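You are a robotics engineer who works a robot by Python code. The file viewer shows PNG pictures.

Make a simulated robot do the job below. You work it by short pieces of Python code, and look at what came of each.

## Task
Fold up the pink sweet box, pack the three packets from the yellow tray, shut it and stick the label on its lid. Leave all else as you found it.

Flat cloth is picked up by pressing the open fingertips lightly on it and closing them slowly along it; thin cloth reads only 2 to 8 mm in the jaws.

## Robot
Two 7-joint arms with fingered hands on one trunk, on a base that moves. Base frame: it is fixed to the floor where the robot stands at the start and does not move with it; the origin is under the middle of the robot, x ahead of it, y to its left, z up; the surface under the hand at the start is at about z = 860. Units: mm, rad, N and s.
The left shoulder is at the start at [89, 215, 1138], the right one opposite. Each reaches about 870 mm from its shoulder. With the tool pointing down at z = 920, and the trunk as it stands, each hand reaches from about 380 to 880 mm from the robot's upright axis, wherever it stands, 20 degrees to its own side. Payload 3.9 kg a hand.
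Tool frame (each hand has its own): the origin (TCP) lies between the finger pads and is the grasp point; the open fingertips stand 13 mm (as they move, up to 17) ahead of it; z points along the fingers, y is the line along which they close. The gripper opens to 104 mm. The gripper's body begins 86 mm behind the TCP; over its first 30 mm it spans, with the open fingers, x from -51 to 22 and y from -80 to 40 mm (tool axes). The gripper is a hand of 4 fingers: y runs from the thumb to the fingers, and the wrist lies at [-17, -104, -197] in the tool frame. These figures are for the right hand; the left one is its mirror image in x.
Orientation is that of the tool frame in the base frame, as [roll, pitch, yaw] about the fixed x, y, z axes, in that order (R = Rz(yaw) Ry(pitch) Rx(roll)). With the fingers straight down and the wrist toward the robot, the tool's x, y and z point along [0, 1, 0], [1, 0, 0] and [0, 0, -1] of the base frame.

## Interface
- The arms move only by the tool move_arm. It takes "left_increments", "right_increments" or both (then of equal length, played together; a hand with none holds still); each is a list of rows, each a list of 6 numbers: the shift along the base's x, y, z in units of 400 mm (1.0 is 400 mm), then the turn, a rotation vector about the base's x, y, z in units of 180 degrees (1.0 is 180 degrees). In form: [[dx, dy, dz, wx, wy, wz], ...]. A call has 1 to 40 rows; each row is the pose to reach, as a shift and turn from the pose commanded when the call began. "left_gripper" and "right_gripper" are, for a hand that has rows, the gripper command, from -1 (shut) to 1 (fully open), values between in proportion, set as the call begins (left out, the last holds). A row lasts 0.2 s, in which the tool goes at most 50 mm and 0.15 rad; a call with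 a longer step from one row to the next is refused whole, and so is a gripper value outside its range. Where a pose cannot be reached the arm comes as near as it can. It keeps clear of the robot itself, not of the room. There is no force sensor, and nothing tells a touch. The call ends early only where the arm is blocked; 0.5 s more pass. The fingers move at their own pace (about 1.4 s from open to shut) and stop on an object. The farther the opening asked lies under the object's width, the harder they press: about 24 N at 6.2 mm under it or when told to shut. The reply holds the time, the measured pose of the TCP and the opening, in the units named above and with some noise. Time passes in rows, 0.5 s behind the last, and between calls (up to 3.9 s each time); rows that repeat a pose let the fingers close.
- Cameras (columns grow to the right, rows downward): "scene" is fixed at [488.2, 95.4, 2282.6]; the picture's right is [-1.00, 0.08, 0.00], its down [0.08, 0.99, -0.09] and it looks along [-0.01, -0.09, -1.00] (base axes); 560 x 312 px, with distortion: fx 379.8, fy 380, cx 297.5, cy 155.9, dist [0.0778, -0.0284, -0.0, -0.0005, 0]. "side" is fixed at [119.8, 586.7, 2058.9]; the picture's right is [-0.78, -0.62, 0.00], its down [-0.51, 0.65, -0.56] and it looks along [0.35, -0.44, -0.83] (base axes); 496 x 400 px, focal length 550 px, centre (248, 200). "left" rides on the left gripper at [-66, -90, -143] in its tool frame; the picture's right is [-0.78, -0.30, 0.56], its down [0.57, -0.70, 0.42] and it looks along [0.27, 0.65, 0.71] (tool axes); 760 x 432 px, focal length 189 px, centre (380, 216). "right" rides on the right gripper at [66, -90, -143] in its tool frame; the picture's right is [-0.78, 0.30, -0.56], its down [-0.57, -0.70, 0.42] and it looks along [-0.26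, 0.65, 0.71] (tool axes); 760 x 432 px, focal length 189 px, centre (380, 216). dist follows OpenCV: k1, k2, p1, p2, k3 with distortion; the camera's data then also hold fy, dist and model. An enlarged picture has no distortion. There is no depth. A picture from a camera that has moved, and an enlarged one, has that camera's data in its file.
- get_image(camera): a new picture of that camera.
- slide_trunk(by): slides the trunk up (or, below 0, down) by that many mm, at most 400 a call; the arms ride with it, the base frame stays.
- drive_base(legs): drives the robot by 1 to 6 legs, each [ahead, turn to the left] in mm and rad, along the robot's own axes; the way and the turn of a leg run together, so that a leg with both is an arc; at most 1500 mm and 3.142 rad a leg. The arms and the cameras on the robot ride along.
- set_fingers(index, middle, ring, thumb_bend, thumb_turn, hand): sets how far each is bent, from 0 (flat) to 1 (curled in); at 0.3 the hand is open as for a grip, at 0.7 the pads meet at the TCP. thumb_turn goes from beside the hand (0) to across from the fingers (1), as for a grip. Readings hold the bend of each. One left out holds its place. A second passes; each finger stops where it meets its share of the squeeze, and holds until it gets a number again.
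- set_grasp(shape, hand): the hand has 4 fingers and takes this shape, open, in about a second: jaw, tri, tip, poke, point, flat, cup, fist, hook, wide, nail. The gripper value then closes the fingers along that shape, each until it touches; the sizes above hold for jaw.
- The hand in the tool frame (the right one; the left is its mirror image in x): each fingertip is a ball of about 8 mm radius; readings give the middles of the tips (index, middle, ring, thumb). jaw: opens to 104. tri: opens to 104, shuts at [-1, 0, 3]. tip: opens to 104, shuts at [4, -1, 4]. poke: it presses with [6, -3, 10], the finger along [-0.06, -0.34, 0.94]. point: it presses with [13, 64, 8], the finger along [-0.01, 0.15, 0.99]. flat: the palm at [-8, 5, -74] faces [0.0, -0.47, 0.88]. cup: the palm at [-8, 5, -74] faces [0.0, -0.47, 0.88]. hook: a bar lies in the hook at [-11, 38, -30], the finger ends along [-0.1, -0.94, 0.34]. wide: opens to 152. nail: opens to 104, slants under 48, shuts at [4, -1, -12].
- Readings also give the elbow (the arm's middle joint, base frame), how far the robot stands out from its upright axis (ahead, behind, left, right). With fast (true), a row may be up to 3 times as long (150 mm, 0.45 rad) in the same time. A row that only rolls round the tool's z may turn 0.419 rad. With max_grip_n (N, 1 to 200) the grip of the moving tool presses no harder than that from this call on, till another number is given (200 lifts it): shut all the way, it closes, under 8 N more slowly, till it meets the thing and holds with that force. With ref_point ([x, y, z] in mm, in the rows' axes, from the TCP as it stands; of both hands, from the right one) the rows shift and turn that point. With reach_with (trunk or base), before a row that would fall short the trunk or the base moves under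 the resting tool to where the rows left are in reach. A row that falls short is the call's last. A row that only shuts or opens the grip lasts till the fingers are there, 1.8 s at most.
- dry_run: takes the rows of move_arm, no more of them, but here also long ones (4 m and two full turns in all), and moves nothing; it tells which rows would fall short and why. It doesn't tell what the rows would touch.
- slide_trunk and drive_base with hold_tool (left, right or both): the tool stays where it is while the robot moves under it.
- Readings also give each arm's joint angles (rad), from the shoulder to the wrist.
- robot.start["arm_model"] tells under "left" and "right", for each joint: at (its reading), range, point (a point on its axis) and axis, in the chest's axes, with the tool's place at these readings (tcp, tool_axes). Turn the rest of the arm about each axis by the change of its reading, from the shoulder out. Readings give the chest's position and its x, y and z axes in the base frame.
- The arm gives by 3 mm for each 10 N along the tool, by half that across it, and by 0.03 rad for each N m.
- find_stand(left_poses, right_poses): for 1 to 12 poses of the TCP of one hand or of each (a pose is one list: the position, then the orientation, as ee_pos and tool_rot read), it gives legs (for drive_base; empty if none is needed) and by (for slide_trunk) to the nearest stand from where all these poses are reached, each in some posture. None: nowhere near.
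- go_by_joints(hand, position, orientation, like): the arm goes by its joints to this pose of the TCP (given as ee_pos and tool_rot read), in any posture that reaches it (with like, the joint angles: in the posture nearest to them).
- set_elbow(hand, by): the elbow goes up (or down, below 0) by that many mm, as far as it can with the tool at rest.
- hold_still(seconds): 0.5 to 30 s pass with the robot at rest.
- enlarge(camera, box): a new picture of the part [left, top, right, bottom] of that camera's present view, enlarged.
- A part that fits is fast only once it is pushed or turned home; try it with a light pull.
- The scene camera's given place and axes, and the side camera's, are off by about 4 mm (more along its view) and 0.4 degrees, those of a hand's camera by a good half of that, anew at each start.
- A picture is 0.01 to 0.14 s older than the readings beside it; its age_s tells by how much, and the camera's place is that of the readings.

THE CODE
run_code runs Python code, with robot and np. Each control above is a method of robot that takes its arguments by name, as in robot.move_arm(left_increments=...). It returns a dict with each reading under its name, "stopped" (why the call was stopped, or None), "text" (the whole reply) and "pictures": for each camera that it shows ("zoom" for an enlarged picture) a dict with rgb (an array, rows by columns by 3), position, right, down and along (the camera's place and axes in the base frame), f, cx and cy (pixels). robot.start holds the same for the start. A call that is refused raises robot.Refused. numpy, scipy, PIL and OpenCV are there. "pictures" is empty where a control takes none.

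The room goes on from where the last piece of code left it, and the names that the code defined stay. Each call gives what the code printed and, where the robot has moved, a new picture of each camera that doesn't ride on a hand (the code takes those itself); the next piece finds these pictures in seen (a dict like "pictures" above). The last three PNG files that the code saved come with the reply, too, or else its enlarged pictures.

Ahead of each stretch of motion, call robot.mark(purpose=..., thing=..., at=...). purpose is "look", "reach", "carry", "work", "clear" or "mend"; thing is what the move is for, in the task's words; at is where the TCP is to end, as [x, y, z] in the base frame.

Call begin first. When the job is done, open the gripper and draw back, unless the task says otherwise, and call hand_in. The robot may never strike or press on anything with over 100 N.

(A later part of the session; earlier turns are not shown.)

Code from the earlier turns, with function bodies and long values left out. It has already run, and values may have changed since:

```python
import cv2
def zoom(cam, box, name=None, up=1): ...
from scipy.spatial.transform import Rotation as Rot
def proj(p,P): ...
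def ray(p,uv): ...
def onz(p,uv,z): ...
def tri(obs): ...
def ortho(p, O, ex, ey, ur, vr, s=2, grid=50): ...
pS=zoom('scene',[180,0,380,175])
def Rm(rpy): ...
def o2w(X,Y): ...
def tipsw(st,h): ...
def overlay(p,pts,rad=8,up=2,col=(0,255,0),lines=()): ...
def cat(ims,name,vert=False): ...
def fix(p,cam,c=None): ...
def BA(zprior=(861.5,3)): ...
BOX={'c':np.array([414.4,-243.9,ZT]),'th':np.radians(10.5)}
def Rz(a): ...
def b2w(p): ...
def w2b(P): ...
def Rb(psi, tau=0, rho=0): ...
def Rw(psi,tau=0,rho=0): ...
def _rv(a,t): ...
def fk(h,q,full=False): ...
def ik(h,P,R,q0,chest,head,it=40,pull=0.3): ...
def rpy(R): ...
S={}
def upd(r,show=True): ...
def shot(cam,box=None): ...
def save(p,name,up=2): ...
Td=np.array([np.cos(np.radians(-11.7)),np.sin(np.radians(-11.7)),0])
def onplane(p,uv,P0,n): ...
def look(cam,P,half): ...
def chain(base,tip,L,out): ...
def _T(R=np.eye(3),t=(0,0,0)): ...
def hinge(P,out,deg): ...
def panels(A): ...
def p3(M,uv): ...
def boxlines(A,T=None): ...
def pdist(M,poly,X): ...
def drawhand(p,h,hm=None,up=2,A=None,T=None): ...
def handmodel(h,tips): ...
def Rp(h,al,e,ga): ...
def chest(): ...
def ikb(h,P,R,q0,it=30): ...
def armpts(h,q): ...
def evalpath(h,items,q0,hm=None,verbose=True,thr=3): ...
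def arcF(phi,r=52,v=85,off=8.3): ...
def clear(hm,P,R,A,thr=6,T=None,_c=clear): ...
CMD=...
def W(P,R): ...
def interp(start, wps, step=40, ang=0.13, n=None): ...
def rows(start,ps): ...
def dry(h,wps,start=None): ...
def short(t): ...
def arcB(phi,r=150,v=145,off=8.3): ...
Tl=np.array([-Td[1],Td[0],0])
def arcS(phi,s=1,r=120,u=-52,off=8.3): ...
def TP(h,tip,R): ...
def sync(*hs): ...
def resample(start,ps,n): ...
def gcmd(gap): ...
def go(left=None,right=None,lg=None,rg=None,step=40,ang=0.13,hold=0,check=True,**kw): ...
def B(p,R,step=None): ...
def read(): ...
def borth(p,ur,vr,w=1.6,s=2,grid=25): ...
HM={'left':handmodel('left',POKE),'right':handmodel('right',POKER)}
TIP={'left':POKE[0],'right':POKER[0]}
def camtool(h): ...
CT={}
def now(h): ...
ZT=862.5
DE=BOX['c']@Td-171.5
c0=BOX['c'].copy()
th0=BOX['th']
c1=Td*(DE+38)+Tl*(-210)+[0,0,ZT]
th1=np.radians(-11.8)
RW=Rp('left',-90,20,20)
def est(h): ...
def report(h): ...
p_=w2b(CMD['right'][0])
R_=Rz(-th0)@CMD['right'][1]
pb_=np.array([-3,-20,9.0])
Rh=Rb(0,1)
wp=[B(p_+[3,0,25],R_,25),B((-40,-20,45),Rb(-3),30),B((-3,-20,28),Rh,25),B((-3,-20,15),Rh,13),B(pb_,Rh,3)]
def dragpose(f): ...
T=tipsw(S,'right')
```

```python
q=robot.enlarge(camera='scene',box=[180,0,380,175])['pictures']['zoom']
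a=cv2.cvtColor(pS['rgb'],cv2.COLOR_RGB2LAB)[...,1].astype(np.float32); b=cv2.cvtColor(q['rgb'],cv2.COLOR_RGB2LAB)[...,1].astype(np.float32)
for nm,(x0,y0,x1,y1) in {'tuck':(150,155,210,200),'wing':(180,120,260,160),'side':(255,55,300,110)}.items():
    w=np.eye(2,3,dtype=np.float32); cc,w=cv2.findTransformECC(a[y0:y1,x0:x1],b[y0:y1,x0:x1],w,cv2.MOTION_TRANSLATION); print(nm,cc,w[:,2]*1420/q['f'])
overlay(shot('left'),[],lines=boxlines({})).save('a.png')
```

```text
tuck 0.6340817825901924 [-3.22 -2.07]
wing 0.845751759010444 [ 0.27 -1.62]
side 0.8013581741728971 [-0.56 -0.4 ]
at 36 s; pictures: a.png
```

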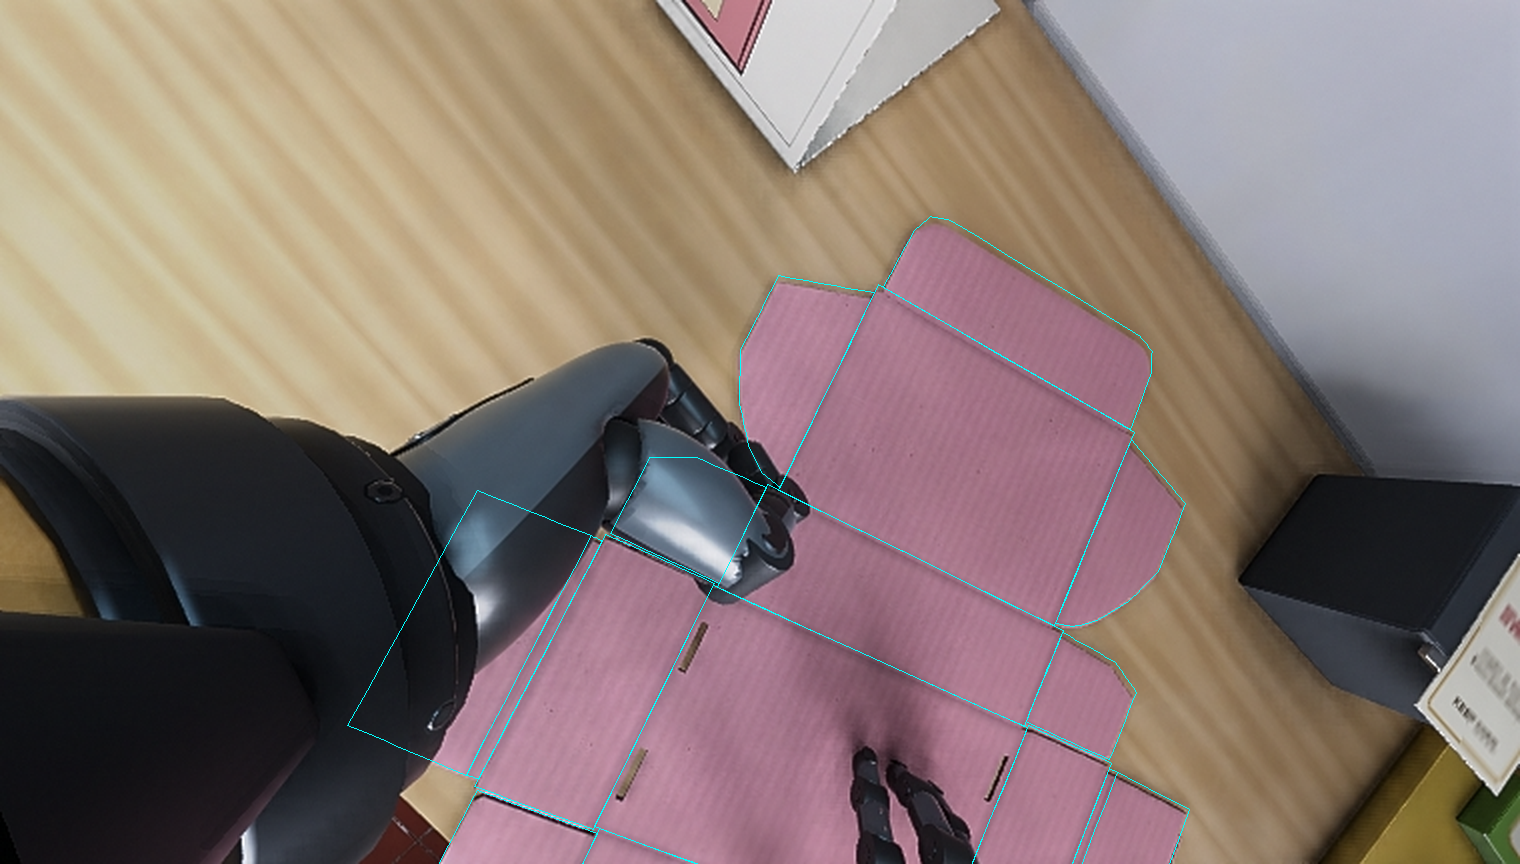

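```python
JAWR=np.array([[12,59.4,3],[-10.8,60,4],[-35,60,0.3],[0,-59.8,1]]); hmRj=handmodel('right',JAWR)
c1=Td*(DE+38)+Tl*(-205)+[0,0,ZT]
def atf(f,fn):
    c,t=BOX['c'].copy(),BOX['th']; BOX['c']=c0+(c1-c0)*f; BOX['th']=th0+(th1-th0)*f; w=fn(); BOX['c'],BOX['th']=c,t; return w
RhR=Rb(0,-8); pR_=np.array([76,-191,7.2])-RhR@JAWR[0]
print(pR_,(JAWR@RhR.T+pR_),clear(hmRj,pR_,RhR,{}))
for al,e,ga in[(-100,45,70),(-100,50,50),(-110,40,60)]:
    R=Rp('left',al,e,ga); P=np.array([76,190,8.7])-R@TIP['left']; print(al,e,ga,clear(HM['left'],P,R,{},12))
    print(short(dry('left',[TP('left',(86,196,40),R),TP('left',(86,196,6),R)]+[atf(f,lambda:TP('left',(76,190,6),R)) for f in(0,.3,.6,1)]+[atf(1,lambda:TP('left',(213,205,40),RW))])))
print(short(dry('right',[B(pR_+[8,-4,30],RhR),B(pR_+[8,-4,0],RhR)]+[atf(f,lambda:B(pR_,RhR)) for f in(0,.3,.6,1)])))
```

```text
[  17.6  -203.     18.44] [[  76.   -191.      7.2 ]
 [  76.45 -213.8     6.13]
 [  76.97 -238.      9.79]
 [ -41.76 -203.     25.77]] {'index3-eBR': 2.5, 'index3-SR': 1.0, 'index3-stR': -0.4, 'index3-IR': -0.4, 'middle3-IR': -0.1, 'ring3-IR': 3.6, 'index3-table': -0.4, 'middle3-table': -1.5, 'ring3-table': 2.2}
-100 45 70 {'index3-eBL': 2.7, 'index3-SL': 1.4, 'index3-stL': 0.8, 'index3-IL': 0.8, 'middle2-IL': 10.5, 'ring2-IL': -4.3, 'ring3-IL': -2.4, 'index3-table': 1.1, 'middle2-table': 7.1, 'middle3-table': 9.0, 'ring1-table': -3.4, 'ring2-table': -3.1, 'ring3-table': -1.2}
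every row is in reach
-100 50 50 {'index3-eBL': 2.7, 'index3-SL': 1.4, 'index3-stL': 0.8, 'index3-IL': 0.8, 'middle2-IL': 10.3, 'ring1-IL': 3.9, 'ring2-IL': 3.0, 'ring3-IL': 5.6, 'index3-table': 1.1, 'middle2-table': 11.1, 'ring1-table': 2.6, 'ring2-table': 4.1, 'ring3-table': 7.4}
every row is in reach
-110 40 60 {'index3-eBL': 2.7, 'index3-SL': 1.4, 'index3-stL': 0.8, 'index3-IL': 0.8, 'middle2-IL': 10.5, 'middle3-IL': 11.9, 'ring2-IL': -4.4, 'ring3-IL': -2.5, 'index2-table': 10.8, 'index3-table': 1.1, 'middle1-table': 5.6, 'middle2-table': 4.0, 'middle3-table': 5.9, 'ring1-table': -9.3, 'ring2-table': -7.8, 'ring3-table': -3.2}
every row is in reach
every row is in reach
at 36 s; pictures: scene, side
```

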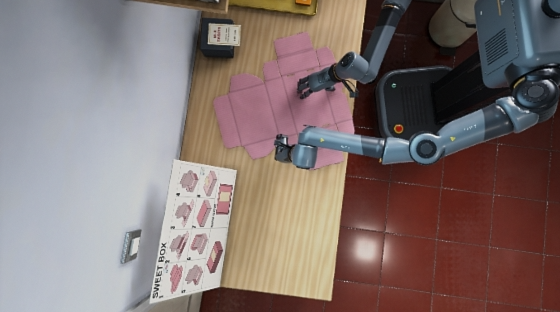

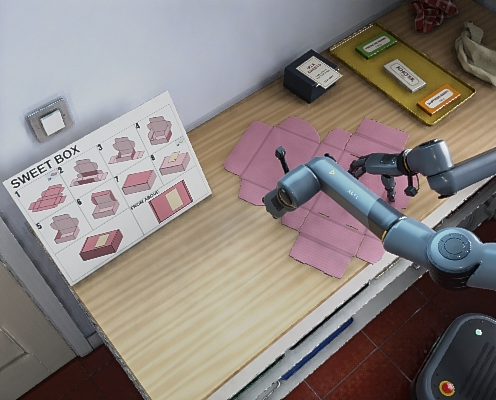

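```python
RhR=Rb(0,-8,-2.5); print(JAWR@RhR.T)
if (JAWR@RhR.T)[0,2]>(JAWR@Rb(0,-8).T)[0,2]: RhR=Rb(0,-8,2.5); print(JAWR@RhR.T)
pR_=np.array([76,-191,6.2])-RhR@JAWR[0]
RhL=Rp('left',-100,62,55); print(clear(HM['left'],np.array([76,190,8.7])-RhL@TIP['left'],RhL,{},12))
robot.mark(purpose='mend',thing='pink sweet box: hook the side panels',at=b2w(pR_).round().tolist())
p_=w2b(CMD['right'][0]); R_=Rz(-th0)@CMD['right'][1]
r=go(right=[B(p_+[0,0,28],R_,30),B(pR_+[0,25,32],RhR),B(pR_+[9,-4,18],RhR,30),B(pR_+[9,-4,4],RhR,14),B(pR_+[9,-4,0],RhR,4)],
     left=[TP('left',(85,195,35),RhL),(*TP('left',(85,195,11),RhL),12),(*TP('left',(85,195,6),RhL),5)])
overlay(look('right',tipsw(S,'right')[0],45),[],lines=boxlines({})).save('a.png'); overlay(look('left',tipsw(S,'left')[0],45),tipsw(S,'left')[:1],lines=boxlines({})).save('b.png')
```

```text
[[ 58.4   11.5  -11.75]
 [ 58.86 -11.33 -11.83]
 [ 59.37 -35.34  -7.11]
 [-59.36   0.32   7.33]]
{'index3-eBL': 2.7, 'index3-SL': 1.4, 'index3-stL': 0.8, 'index3-IL': 0.8, 'ring2-IL': 11.7, 'index3-table': 1.1}
t 38.3 rows 10
left tcp [ 95.4 202.7   4. ] err [ 1.3 -2.2  2.4] [ 0.1 -0.3 -0.1] gap 0.0 tips [[85.3, 192.4, 8.1]] q [ 0.78  0.96 -1.33  1.38  0.11 -0.69  2.3 ]
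right tcp [  26.2 -206.5   18.9] err [-0.4  0.   1. ] [ 0.3 -0.1  0.1] gap 95.4 tips [[82.5, -193.8, 7.8], [84.4, -217.9, 6.8], [86.1, -242.0, 10.7], [-33.2, -205.8, 26.2]] q [ 0.87  0.47 -0.86  1.12  0.66 -1.06  0.55]
at 39 s; pictures: scene, side, a.png, b.png
```

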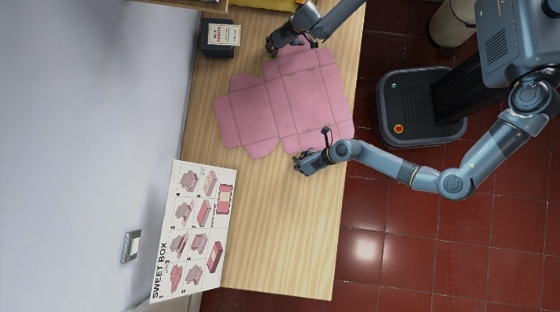

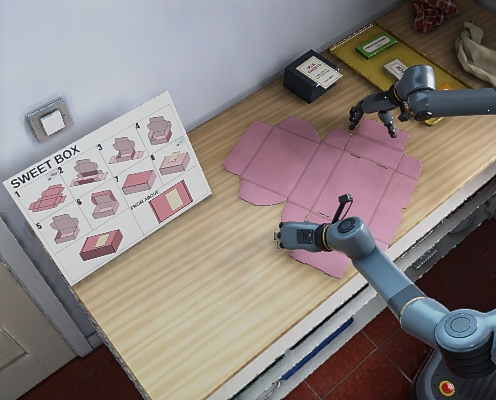

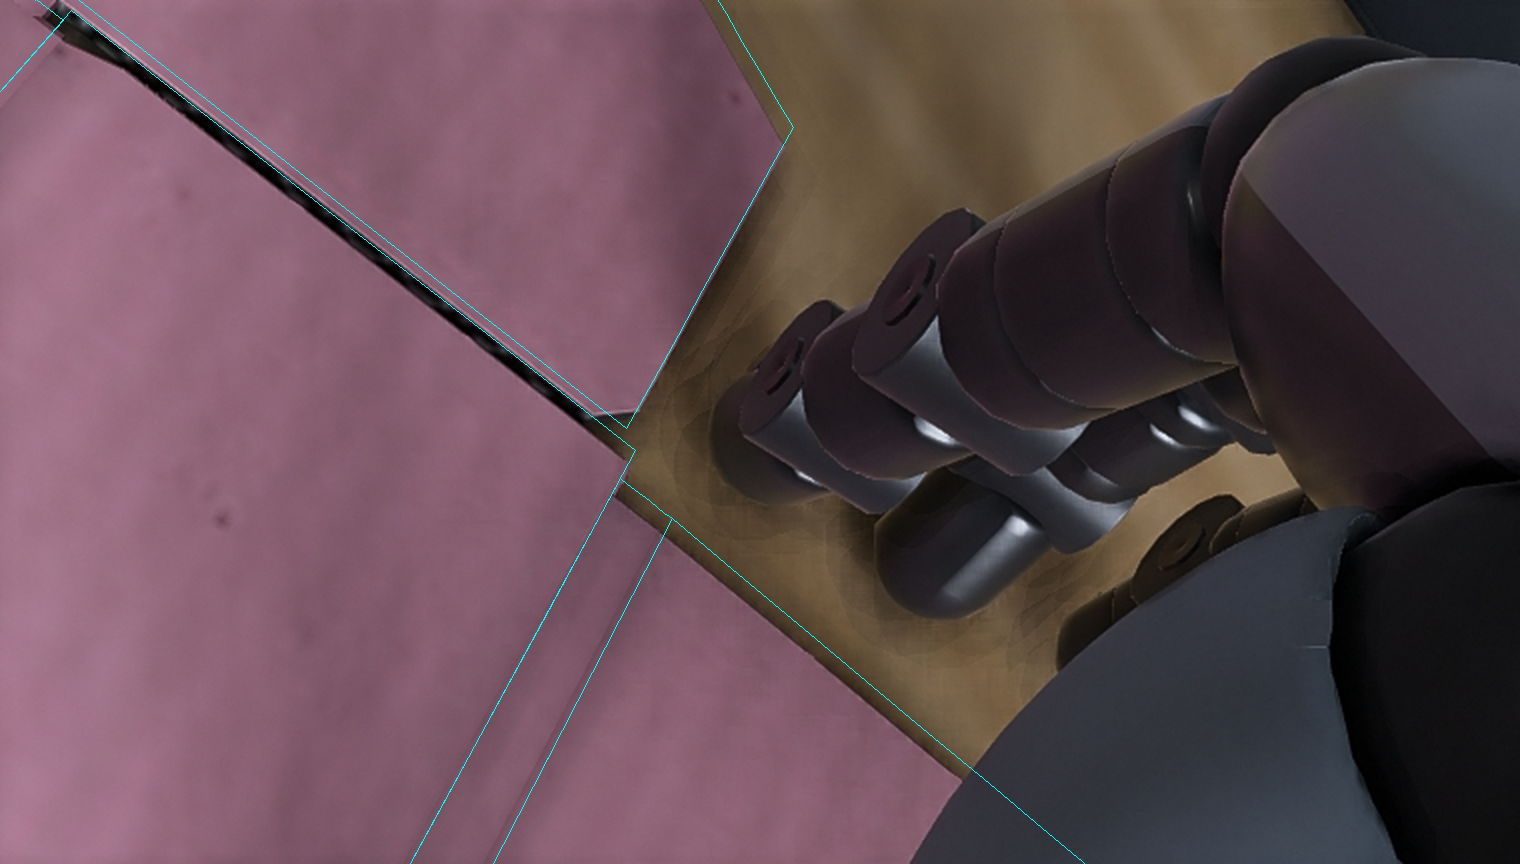

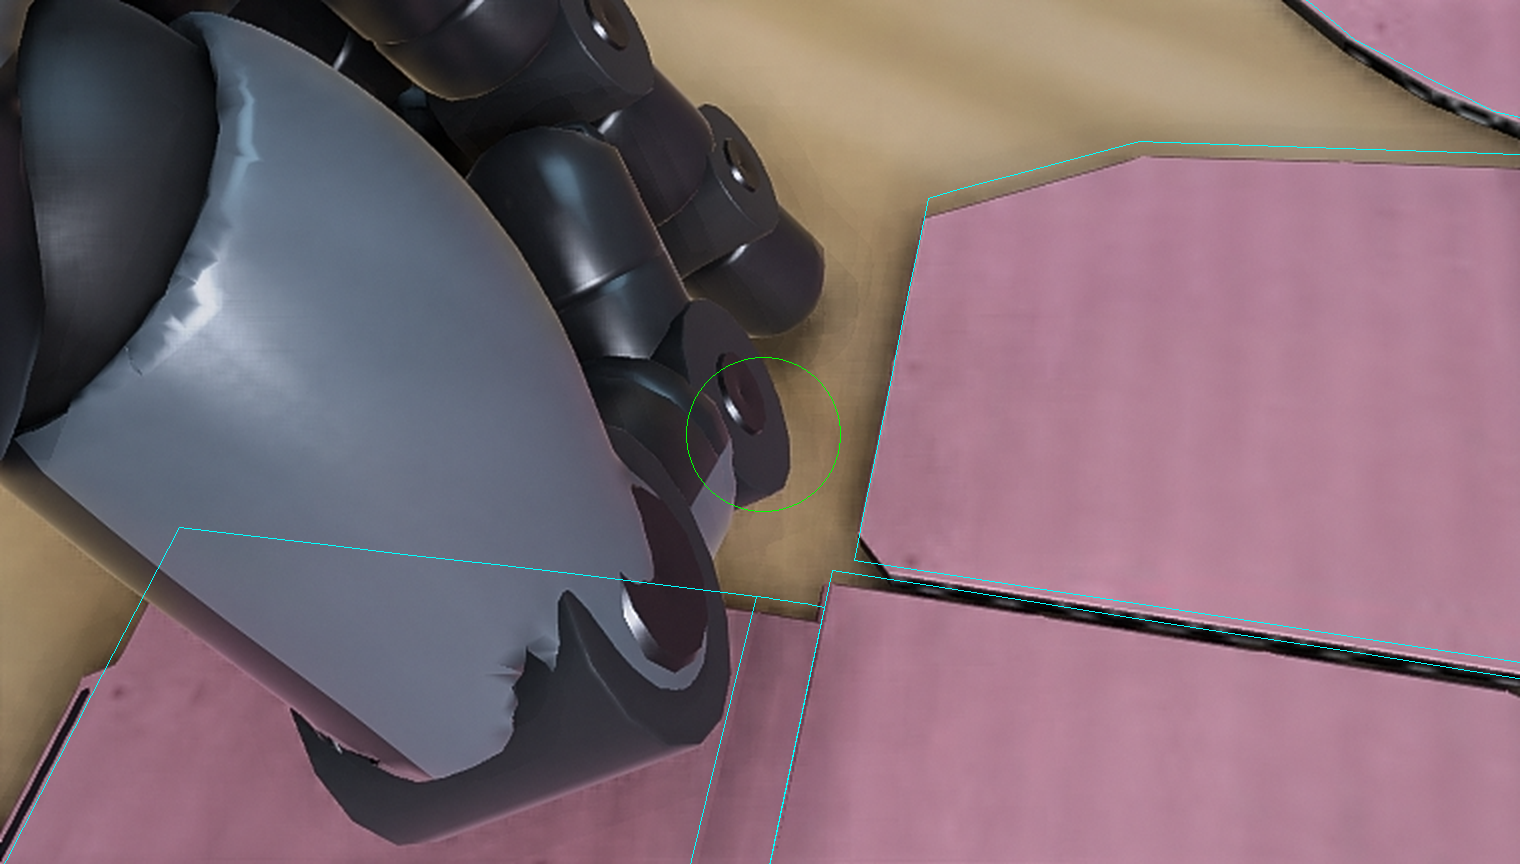

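```python
print(S['left_fingertips'],S['left_bend'],S['right_fingertips'],S['right_bend'])
T=tipsw(S,'left')
overlay(look('right',T[0]+[0,0,20],70),T).save('a.png'); overlay(look('side',T[0]+[0,0,20],70),T).save('b.png'); overlay(look('scene',T[0]+[0,0,20],70),T).save('c.png')
```

```text
[[-5.8, -13.3, -3.4], [11.1, -4.1, -46.0], [30.2, -6.5, -54.3], [-16.8, -2.3, -35.1]] [0.76, 0.93, 0.95, 1.0, 0.86] [[13.0, 57.2, 2.7], [-11.0, 59.3, 4.4], [-35.3, 60.6, 1.2], [0.5, -59.9, 1.0]] [0.31, 0.3, 0.3, 0.36, 0.98]
at 43 s; pictures: a.png, b.png, c.png
```

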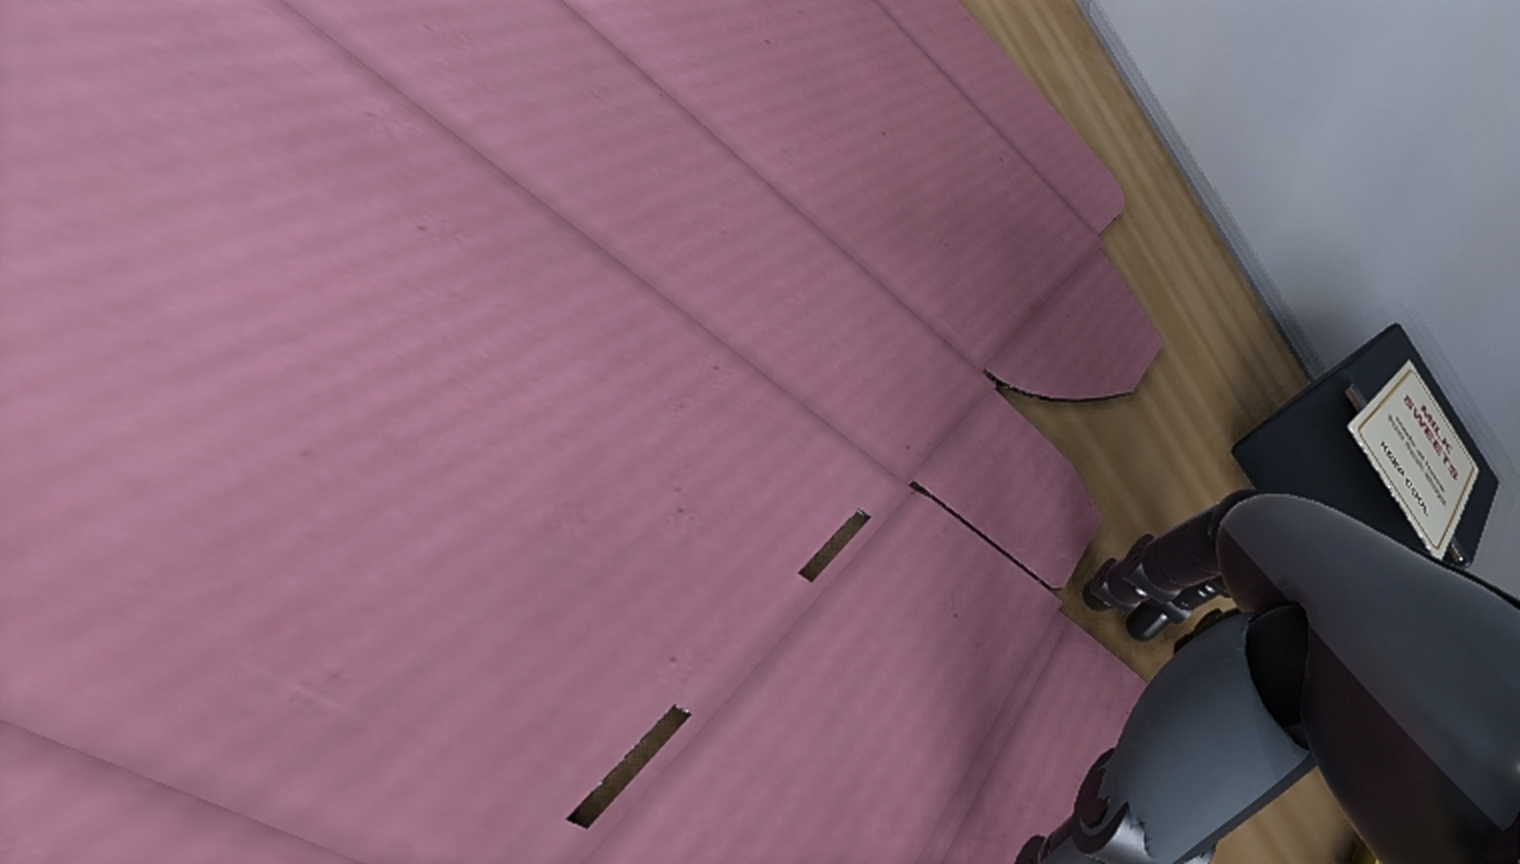

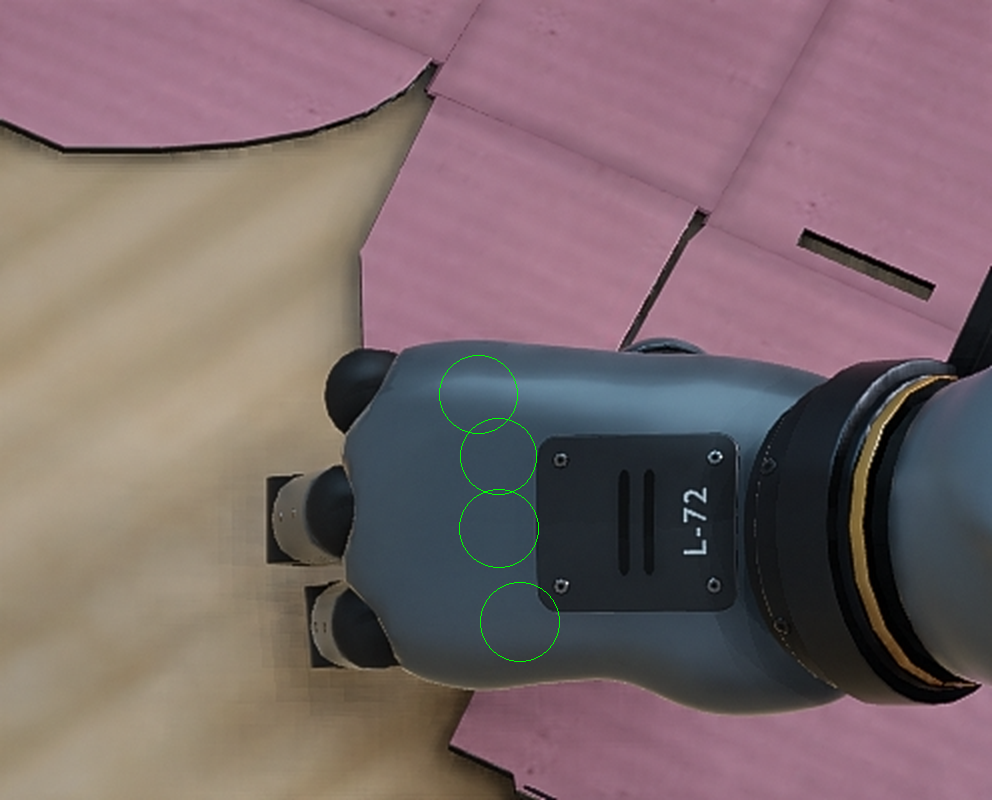

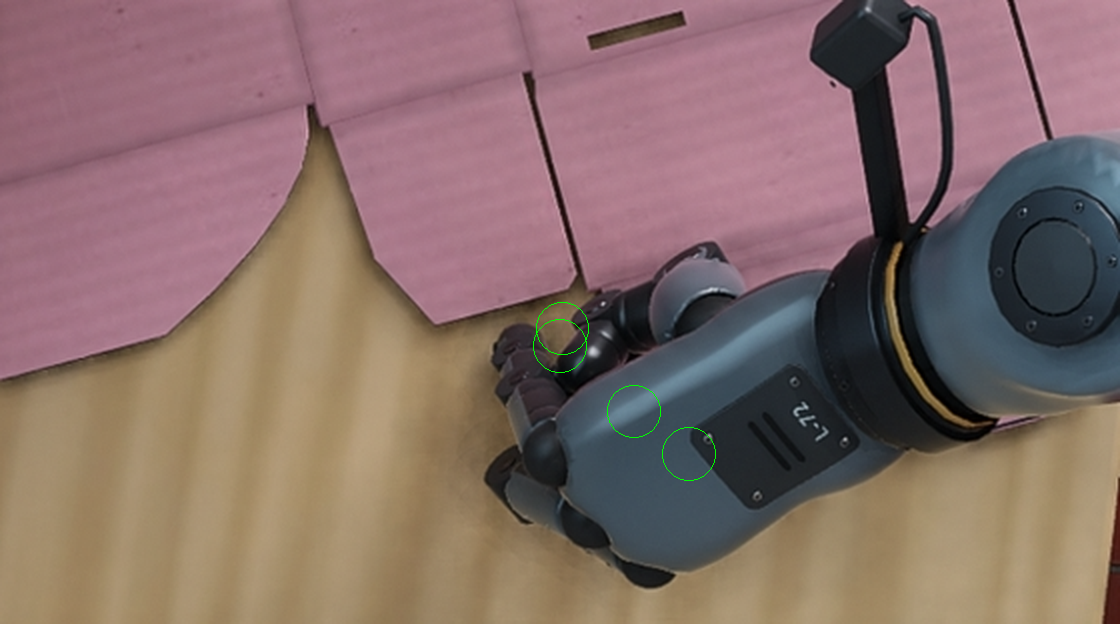

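```python
pl=look('left',T[0],45); ps=look('scene',T[0]+[0,0,20],70)
overlay(pl,T).save('a.png'); overlay(shot('left'),T).save('b.png')
X,res=tri([(pl,np.array((765,278))/2),(ps,np.array((517,348))/2)]); print(w2b(X),res,Rm(S['left_tool_rot']).T@(X-S['left_ee_pos']))
print(w2b(now('left')[0]),w2b(S['left_ee_pos']))
```

```text
[100.77 195.32  14.17] [0.01 0.01] [-13.03   1.84  -5.02]
[ 93.92 201.05   4.89] [ 95.55 202.89   3.5 ]
at 46 s; pictures: a.png, b.png
```

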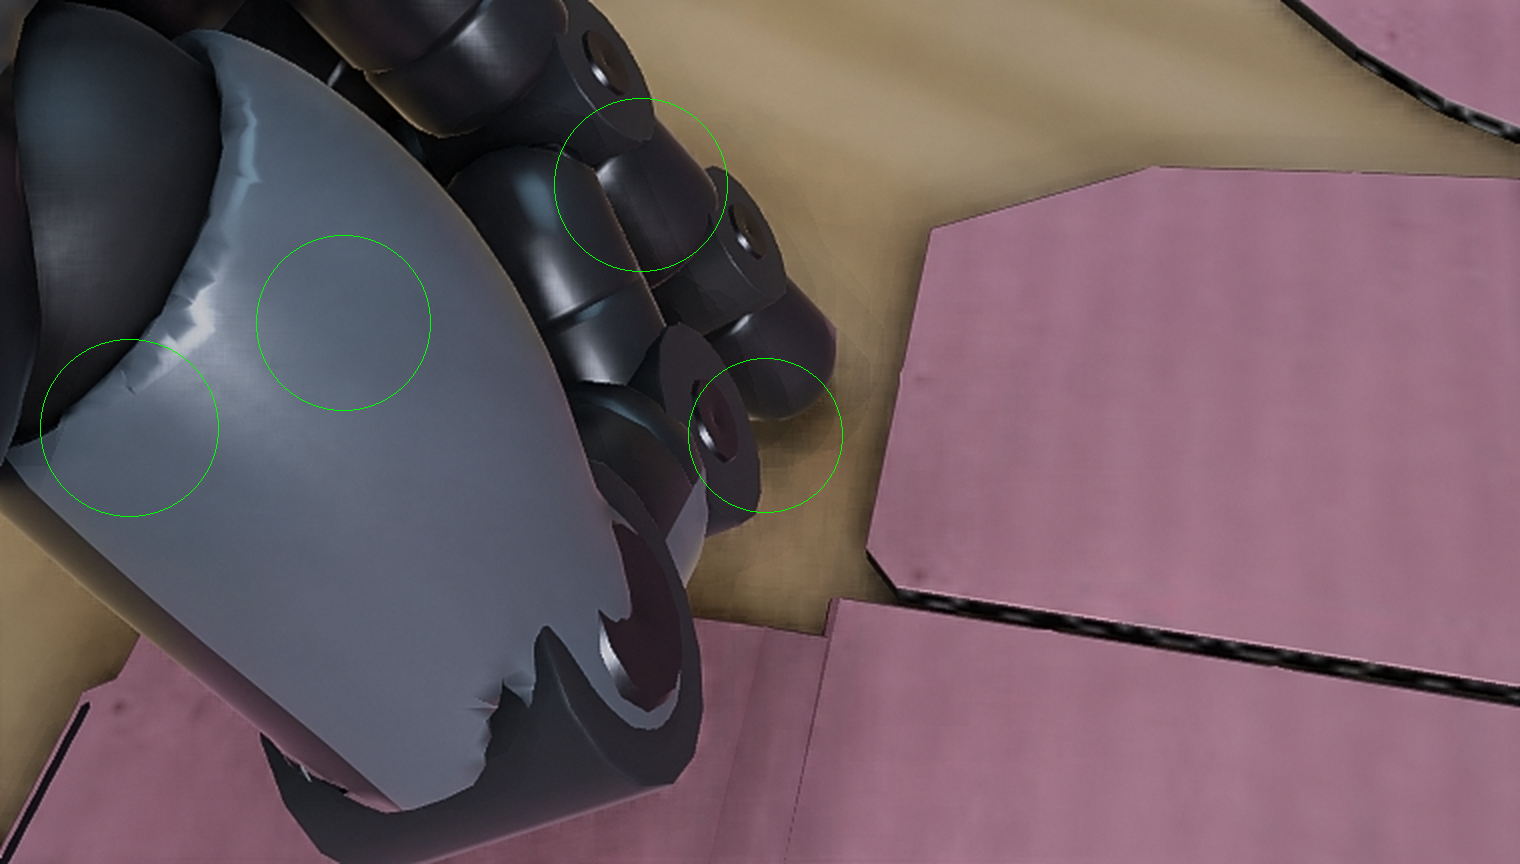

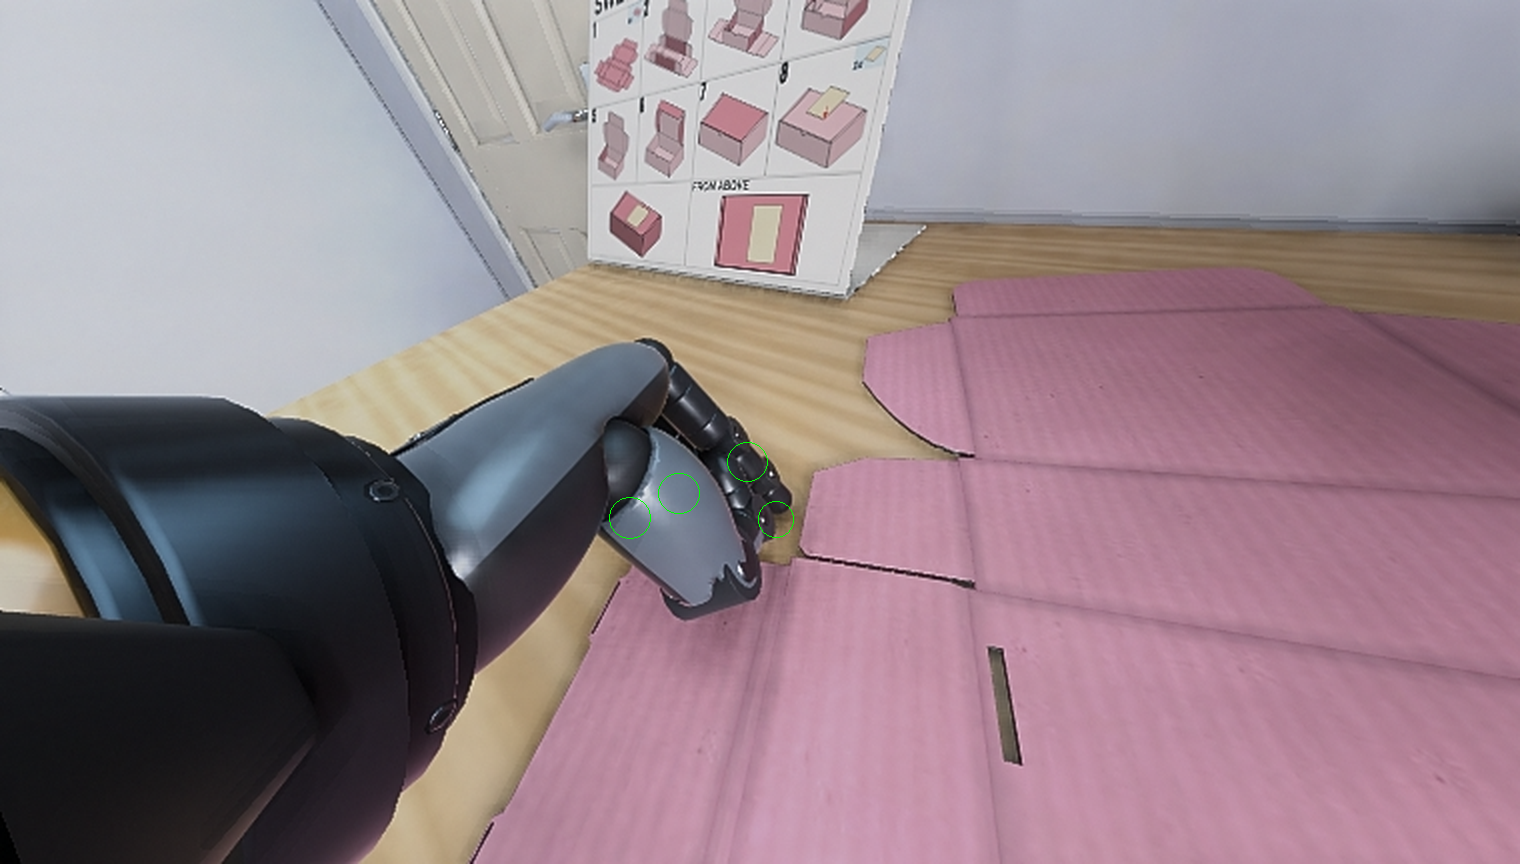

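```python
r=upd(robot.hold_still(seconds=0.5),False); print(r['t'],S['left_fingertips'],S['left_bend'],S['left_finger_gap']); report('left'); report('right')
T=tipsw(S,'left'); overlay(look('left',T[0],45),T).save('a.png')
```

```text
48.9 [[-7.3, 1.2, 2.7], [11.1, -4.1, -46.0], [30.2, -6.5, -54.3], [-6.5, -3.9, -39.9]] [0.71, 0.93, 0.95, 1.0, 1.0] 0.0
left tcp [ 95.9 202.6   5.7] err [ 1.8 -2.3  4. ] [ 0.  -0.4 -0.1] gap 0.0 tips [[100.8, 196.5, 6.8]] q [ 0.78  0.96 -1.32  1.38  0.11 -0.69  2.3 ]
right tcp [  26.4 -206.4   18.8] err [-0.2  0.1  0.8] [ 0.3 -0.  -0.1] gap 95.4 tips [[82.6, -193.9, 7.6], [84.5, -217.9, 6.6], [86.2, -242.1, 10.5], [-33.1, -205.5, 26.1]] q [ 0.87  0.47 -0.86  1.12  0.66 -1.06  0.55]
at 49 s; pictures: scene, side, a.png
```

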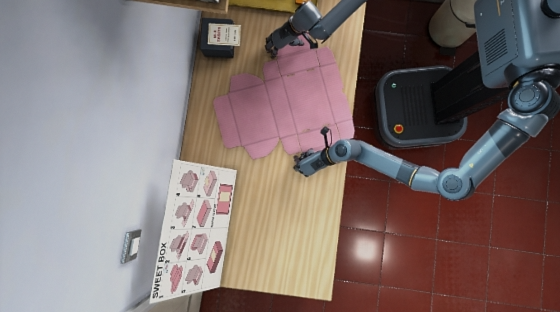

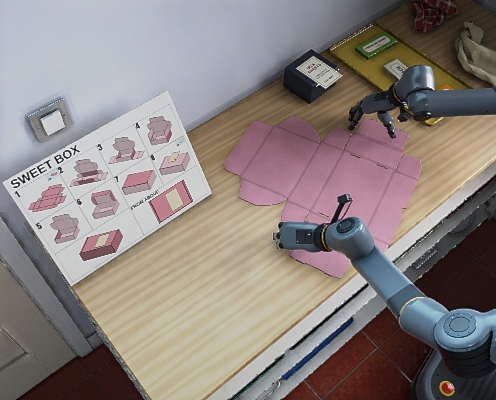

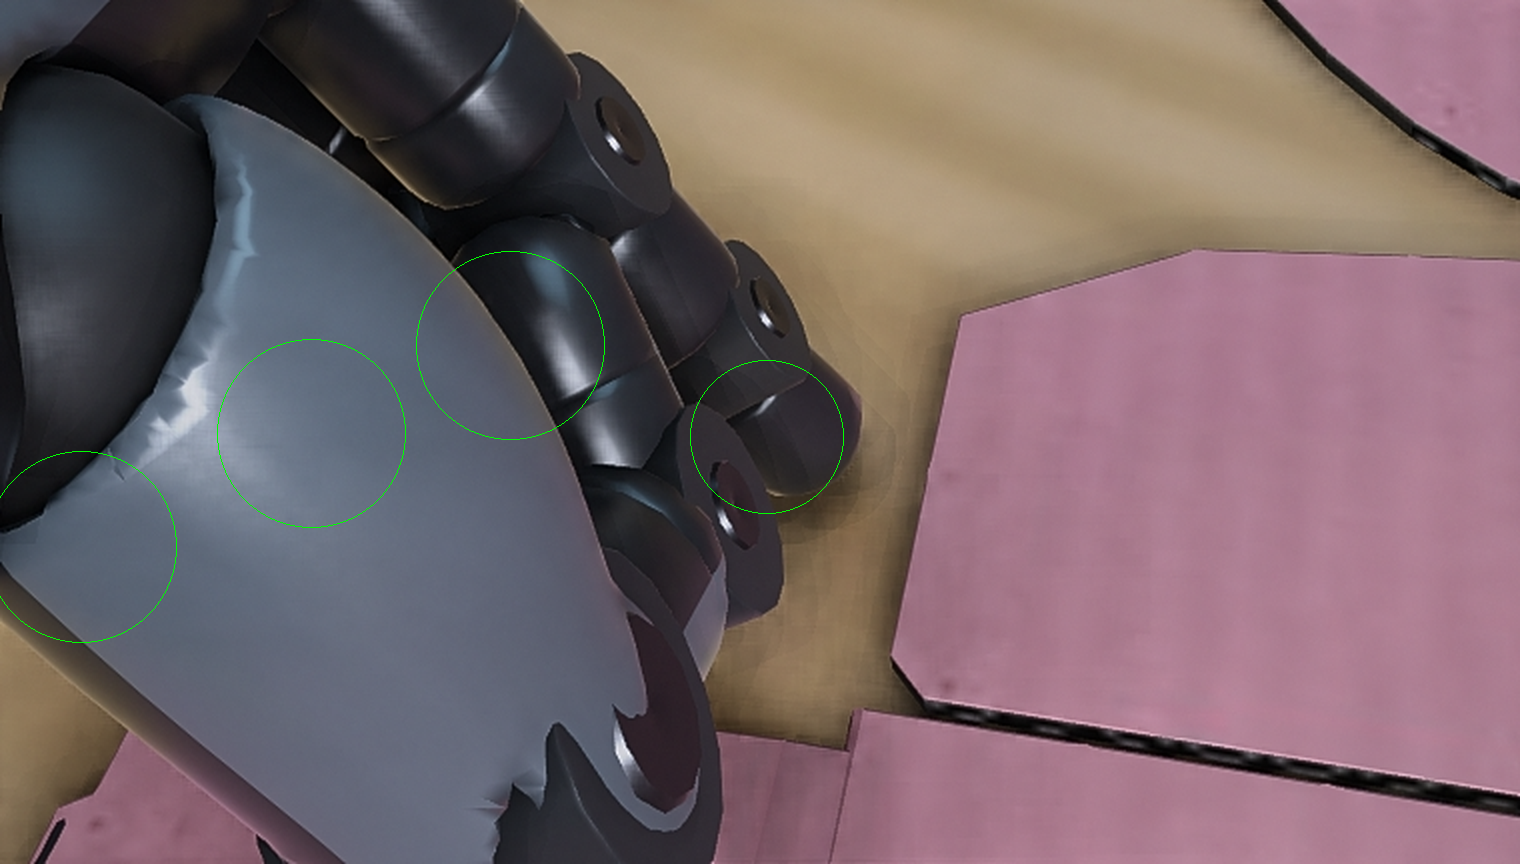

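```python
POKE=np.array(S['left_fingertips']); POKER=POKE*[-1,1,1]; HM={'left':handmodel('left',POKE),'right':handmodel('right',POKER)}; TIP={'left':POKE[0],'right':POKER[0]}
CMD['left']=(CMD['left'][0]+b2w((0.8,-2,1.5))-BOX['c'],CMD['left'][1])
pR_=np.array([76,-190.5,3.8])-RhR@JAWR[0]; tL=np.array([74.5,190,4.3])
fs=[0,.03,.08,.15,.24,.34,.45,.56,.67,.77,.86,.93,.98,1]
wl=[TP('left',(88,192,4.3),RhL)]+[atf(f,lambda:TP('left',tL,RhL)) for f in fs]
wr=[B(pR_+[8,-3,0],RhR)]+[atf(f,lambda:B(pR_,RhR)) for f in fs]
robot.mark(purpose='work',thing='pink sweet box: pull the blank to the table edge',at=wr[-1][0].round().tolist())
r=go(left=wl,right=wr)
BOX['c']=c1.copy(); BOX['th']=th1
borth(shot('scene',[220,0,400,150]),(-160,370),(-290,290),s=1.8).save('a.png')
overlay(shot('right'),[],lines=boxlines({})).save('b.png')
```

```text
t 52.5 rows 15
left tcp [ -5.6 159.    5.2] err [-0.8  2.4  2. ] [ 0.1 -0.1 -0.1] gap 0.0 tips [[-1.0, 151.3, 4.4]] q [ 0.67  1.16 -1.35  1.69 -0.09 -0.49  2.25]
right tcp [-204.  -191.5   18.2] err [-0.1  0.3  2.7] [ 0.1 -0.8  0.2] gap 95.9 tips [[-147.0, -201.1, 7.8], [-153.8, -224.4, 7.6], [-161.9, -247.1, 10.6], [-258.9, -168.4, 24.8]] q [ 0.26  0.77 -0.82  2.1   0.2  -1.48  1.22]
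at 55 s; pictures: scene, side, a.png, b.png
```

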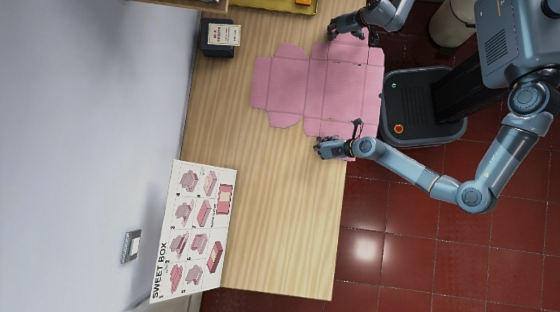

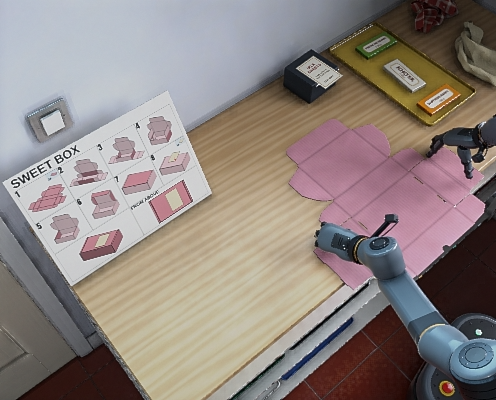

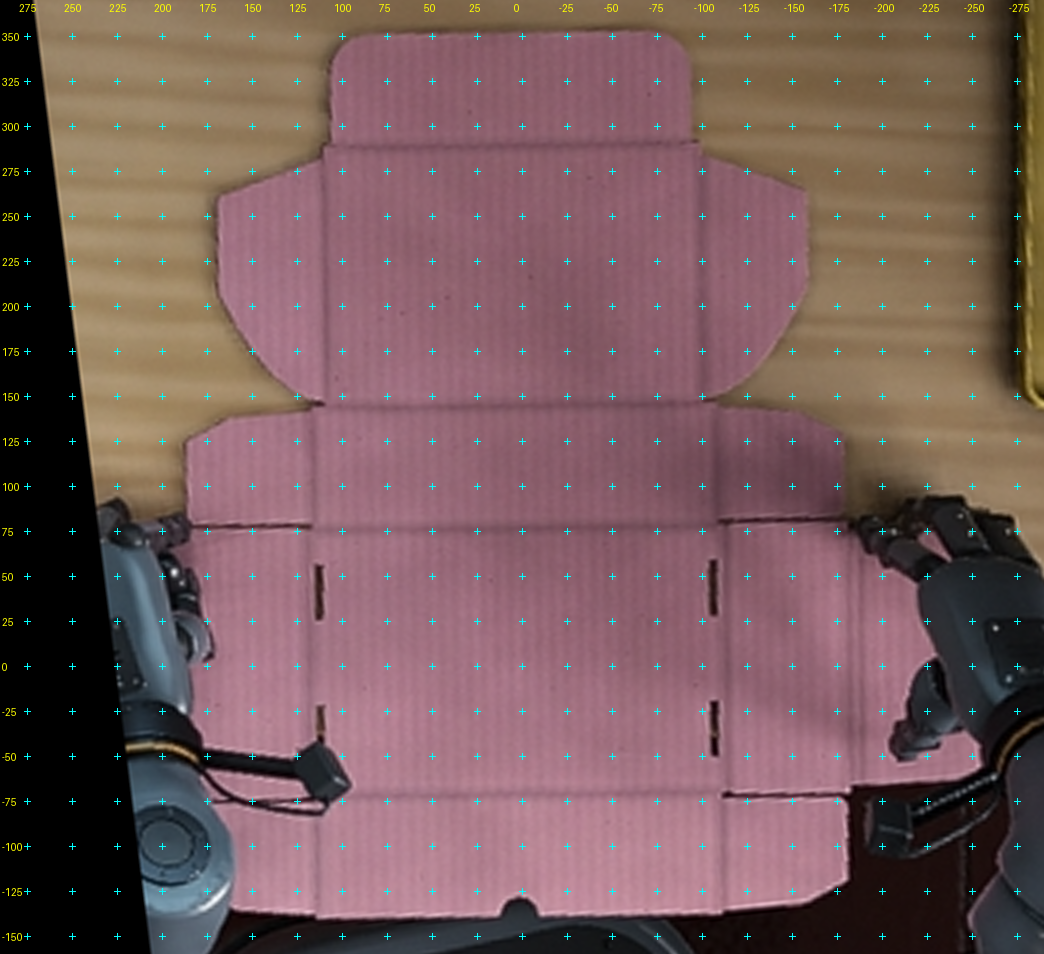

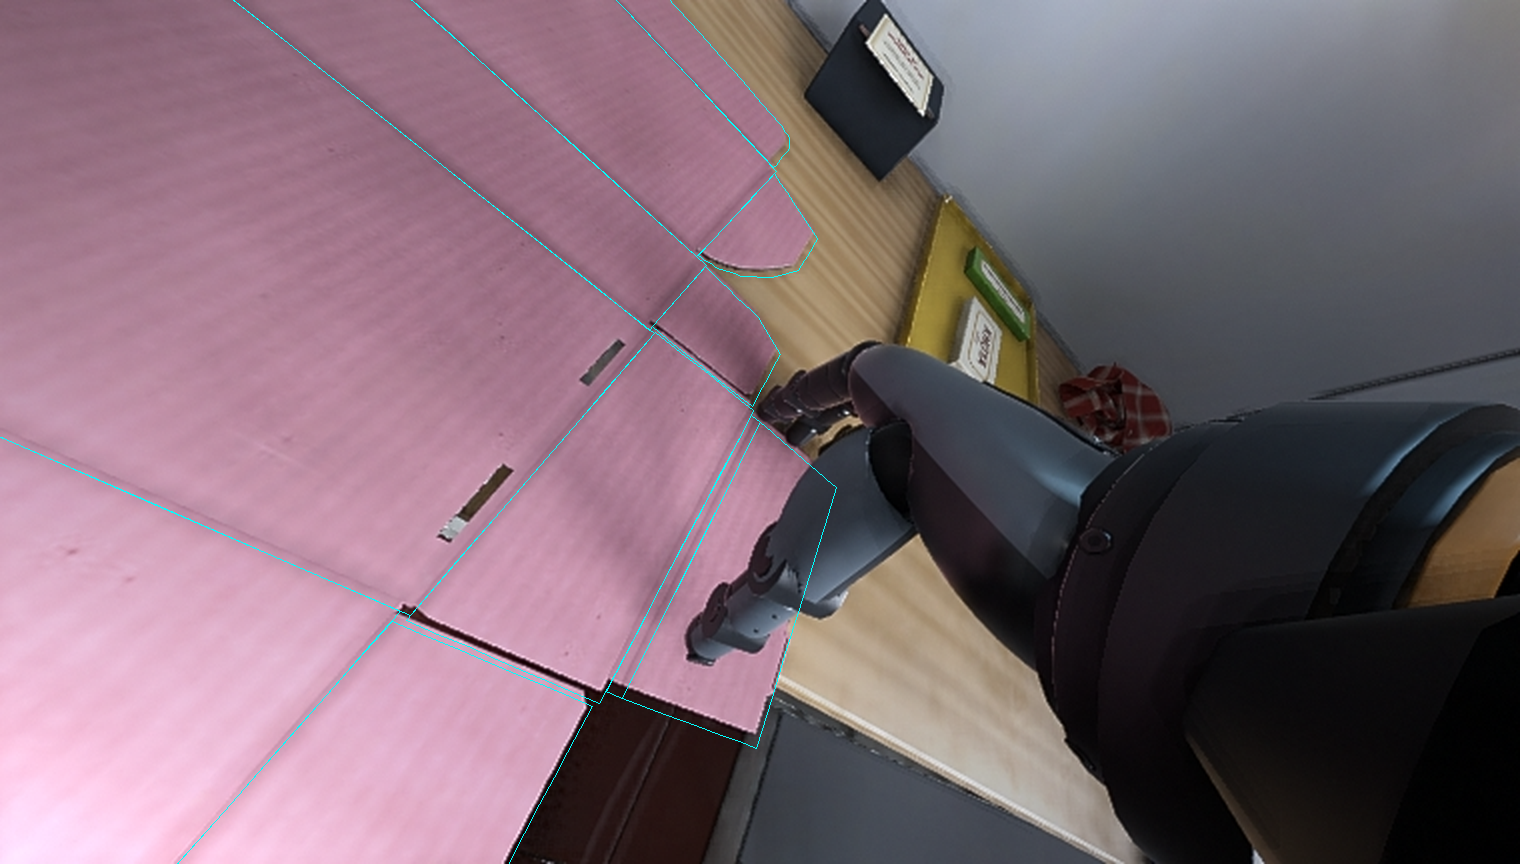

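```python
BOX['c']=b2w((2.3,2.2,0)); BOX['th']=th1+np.radians(0.5)
borth(shot('right',[150,180,480,432]),(-150,20),(-290,-60),w=0.8,s=4,grid=10).save('a.png')
borth(shot('left'),(-150,100),(-60,290),w=0.8,s=3,grid=25).save('b.png')
hm62=handmodel('right',[[9.6,39,4.2],[-11,39,4],[-32.3,39,0],[0,-39.5,3.4]])
RW=Rp('left',-90,20,20)
for t in[(205,195,14),(205,150,14)]: print(clear(HM['left'],np.array(t)-RW@TIP['left'],RW,{},12))
```

```text
{'index3-table': 6.4, 'middle1-table': 0.5, 'middle2-table': 2.0, 'ring1-table': -1.8, 'ring2-table': -0.3}
{'index2-wL': 10.9, 'index3-wL': 4.6, 'index3-table': 6.4, 'middle1-table': 0.5, 'middle2-table': 2.0, 'ring1-table': -1.8, 'ring2-table': -0.3}
at 59 s; pictures: a.png, b.png
```

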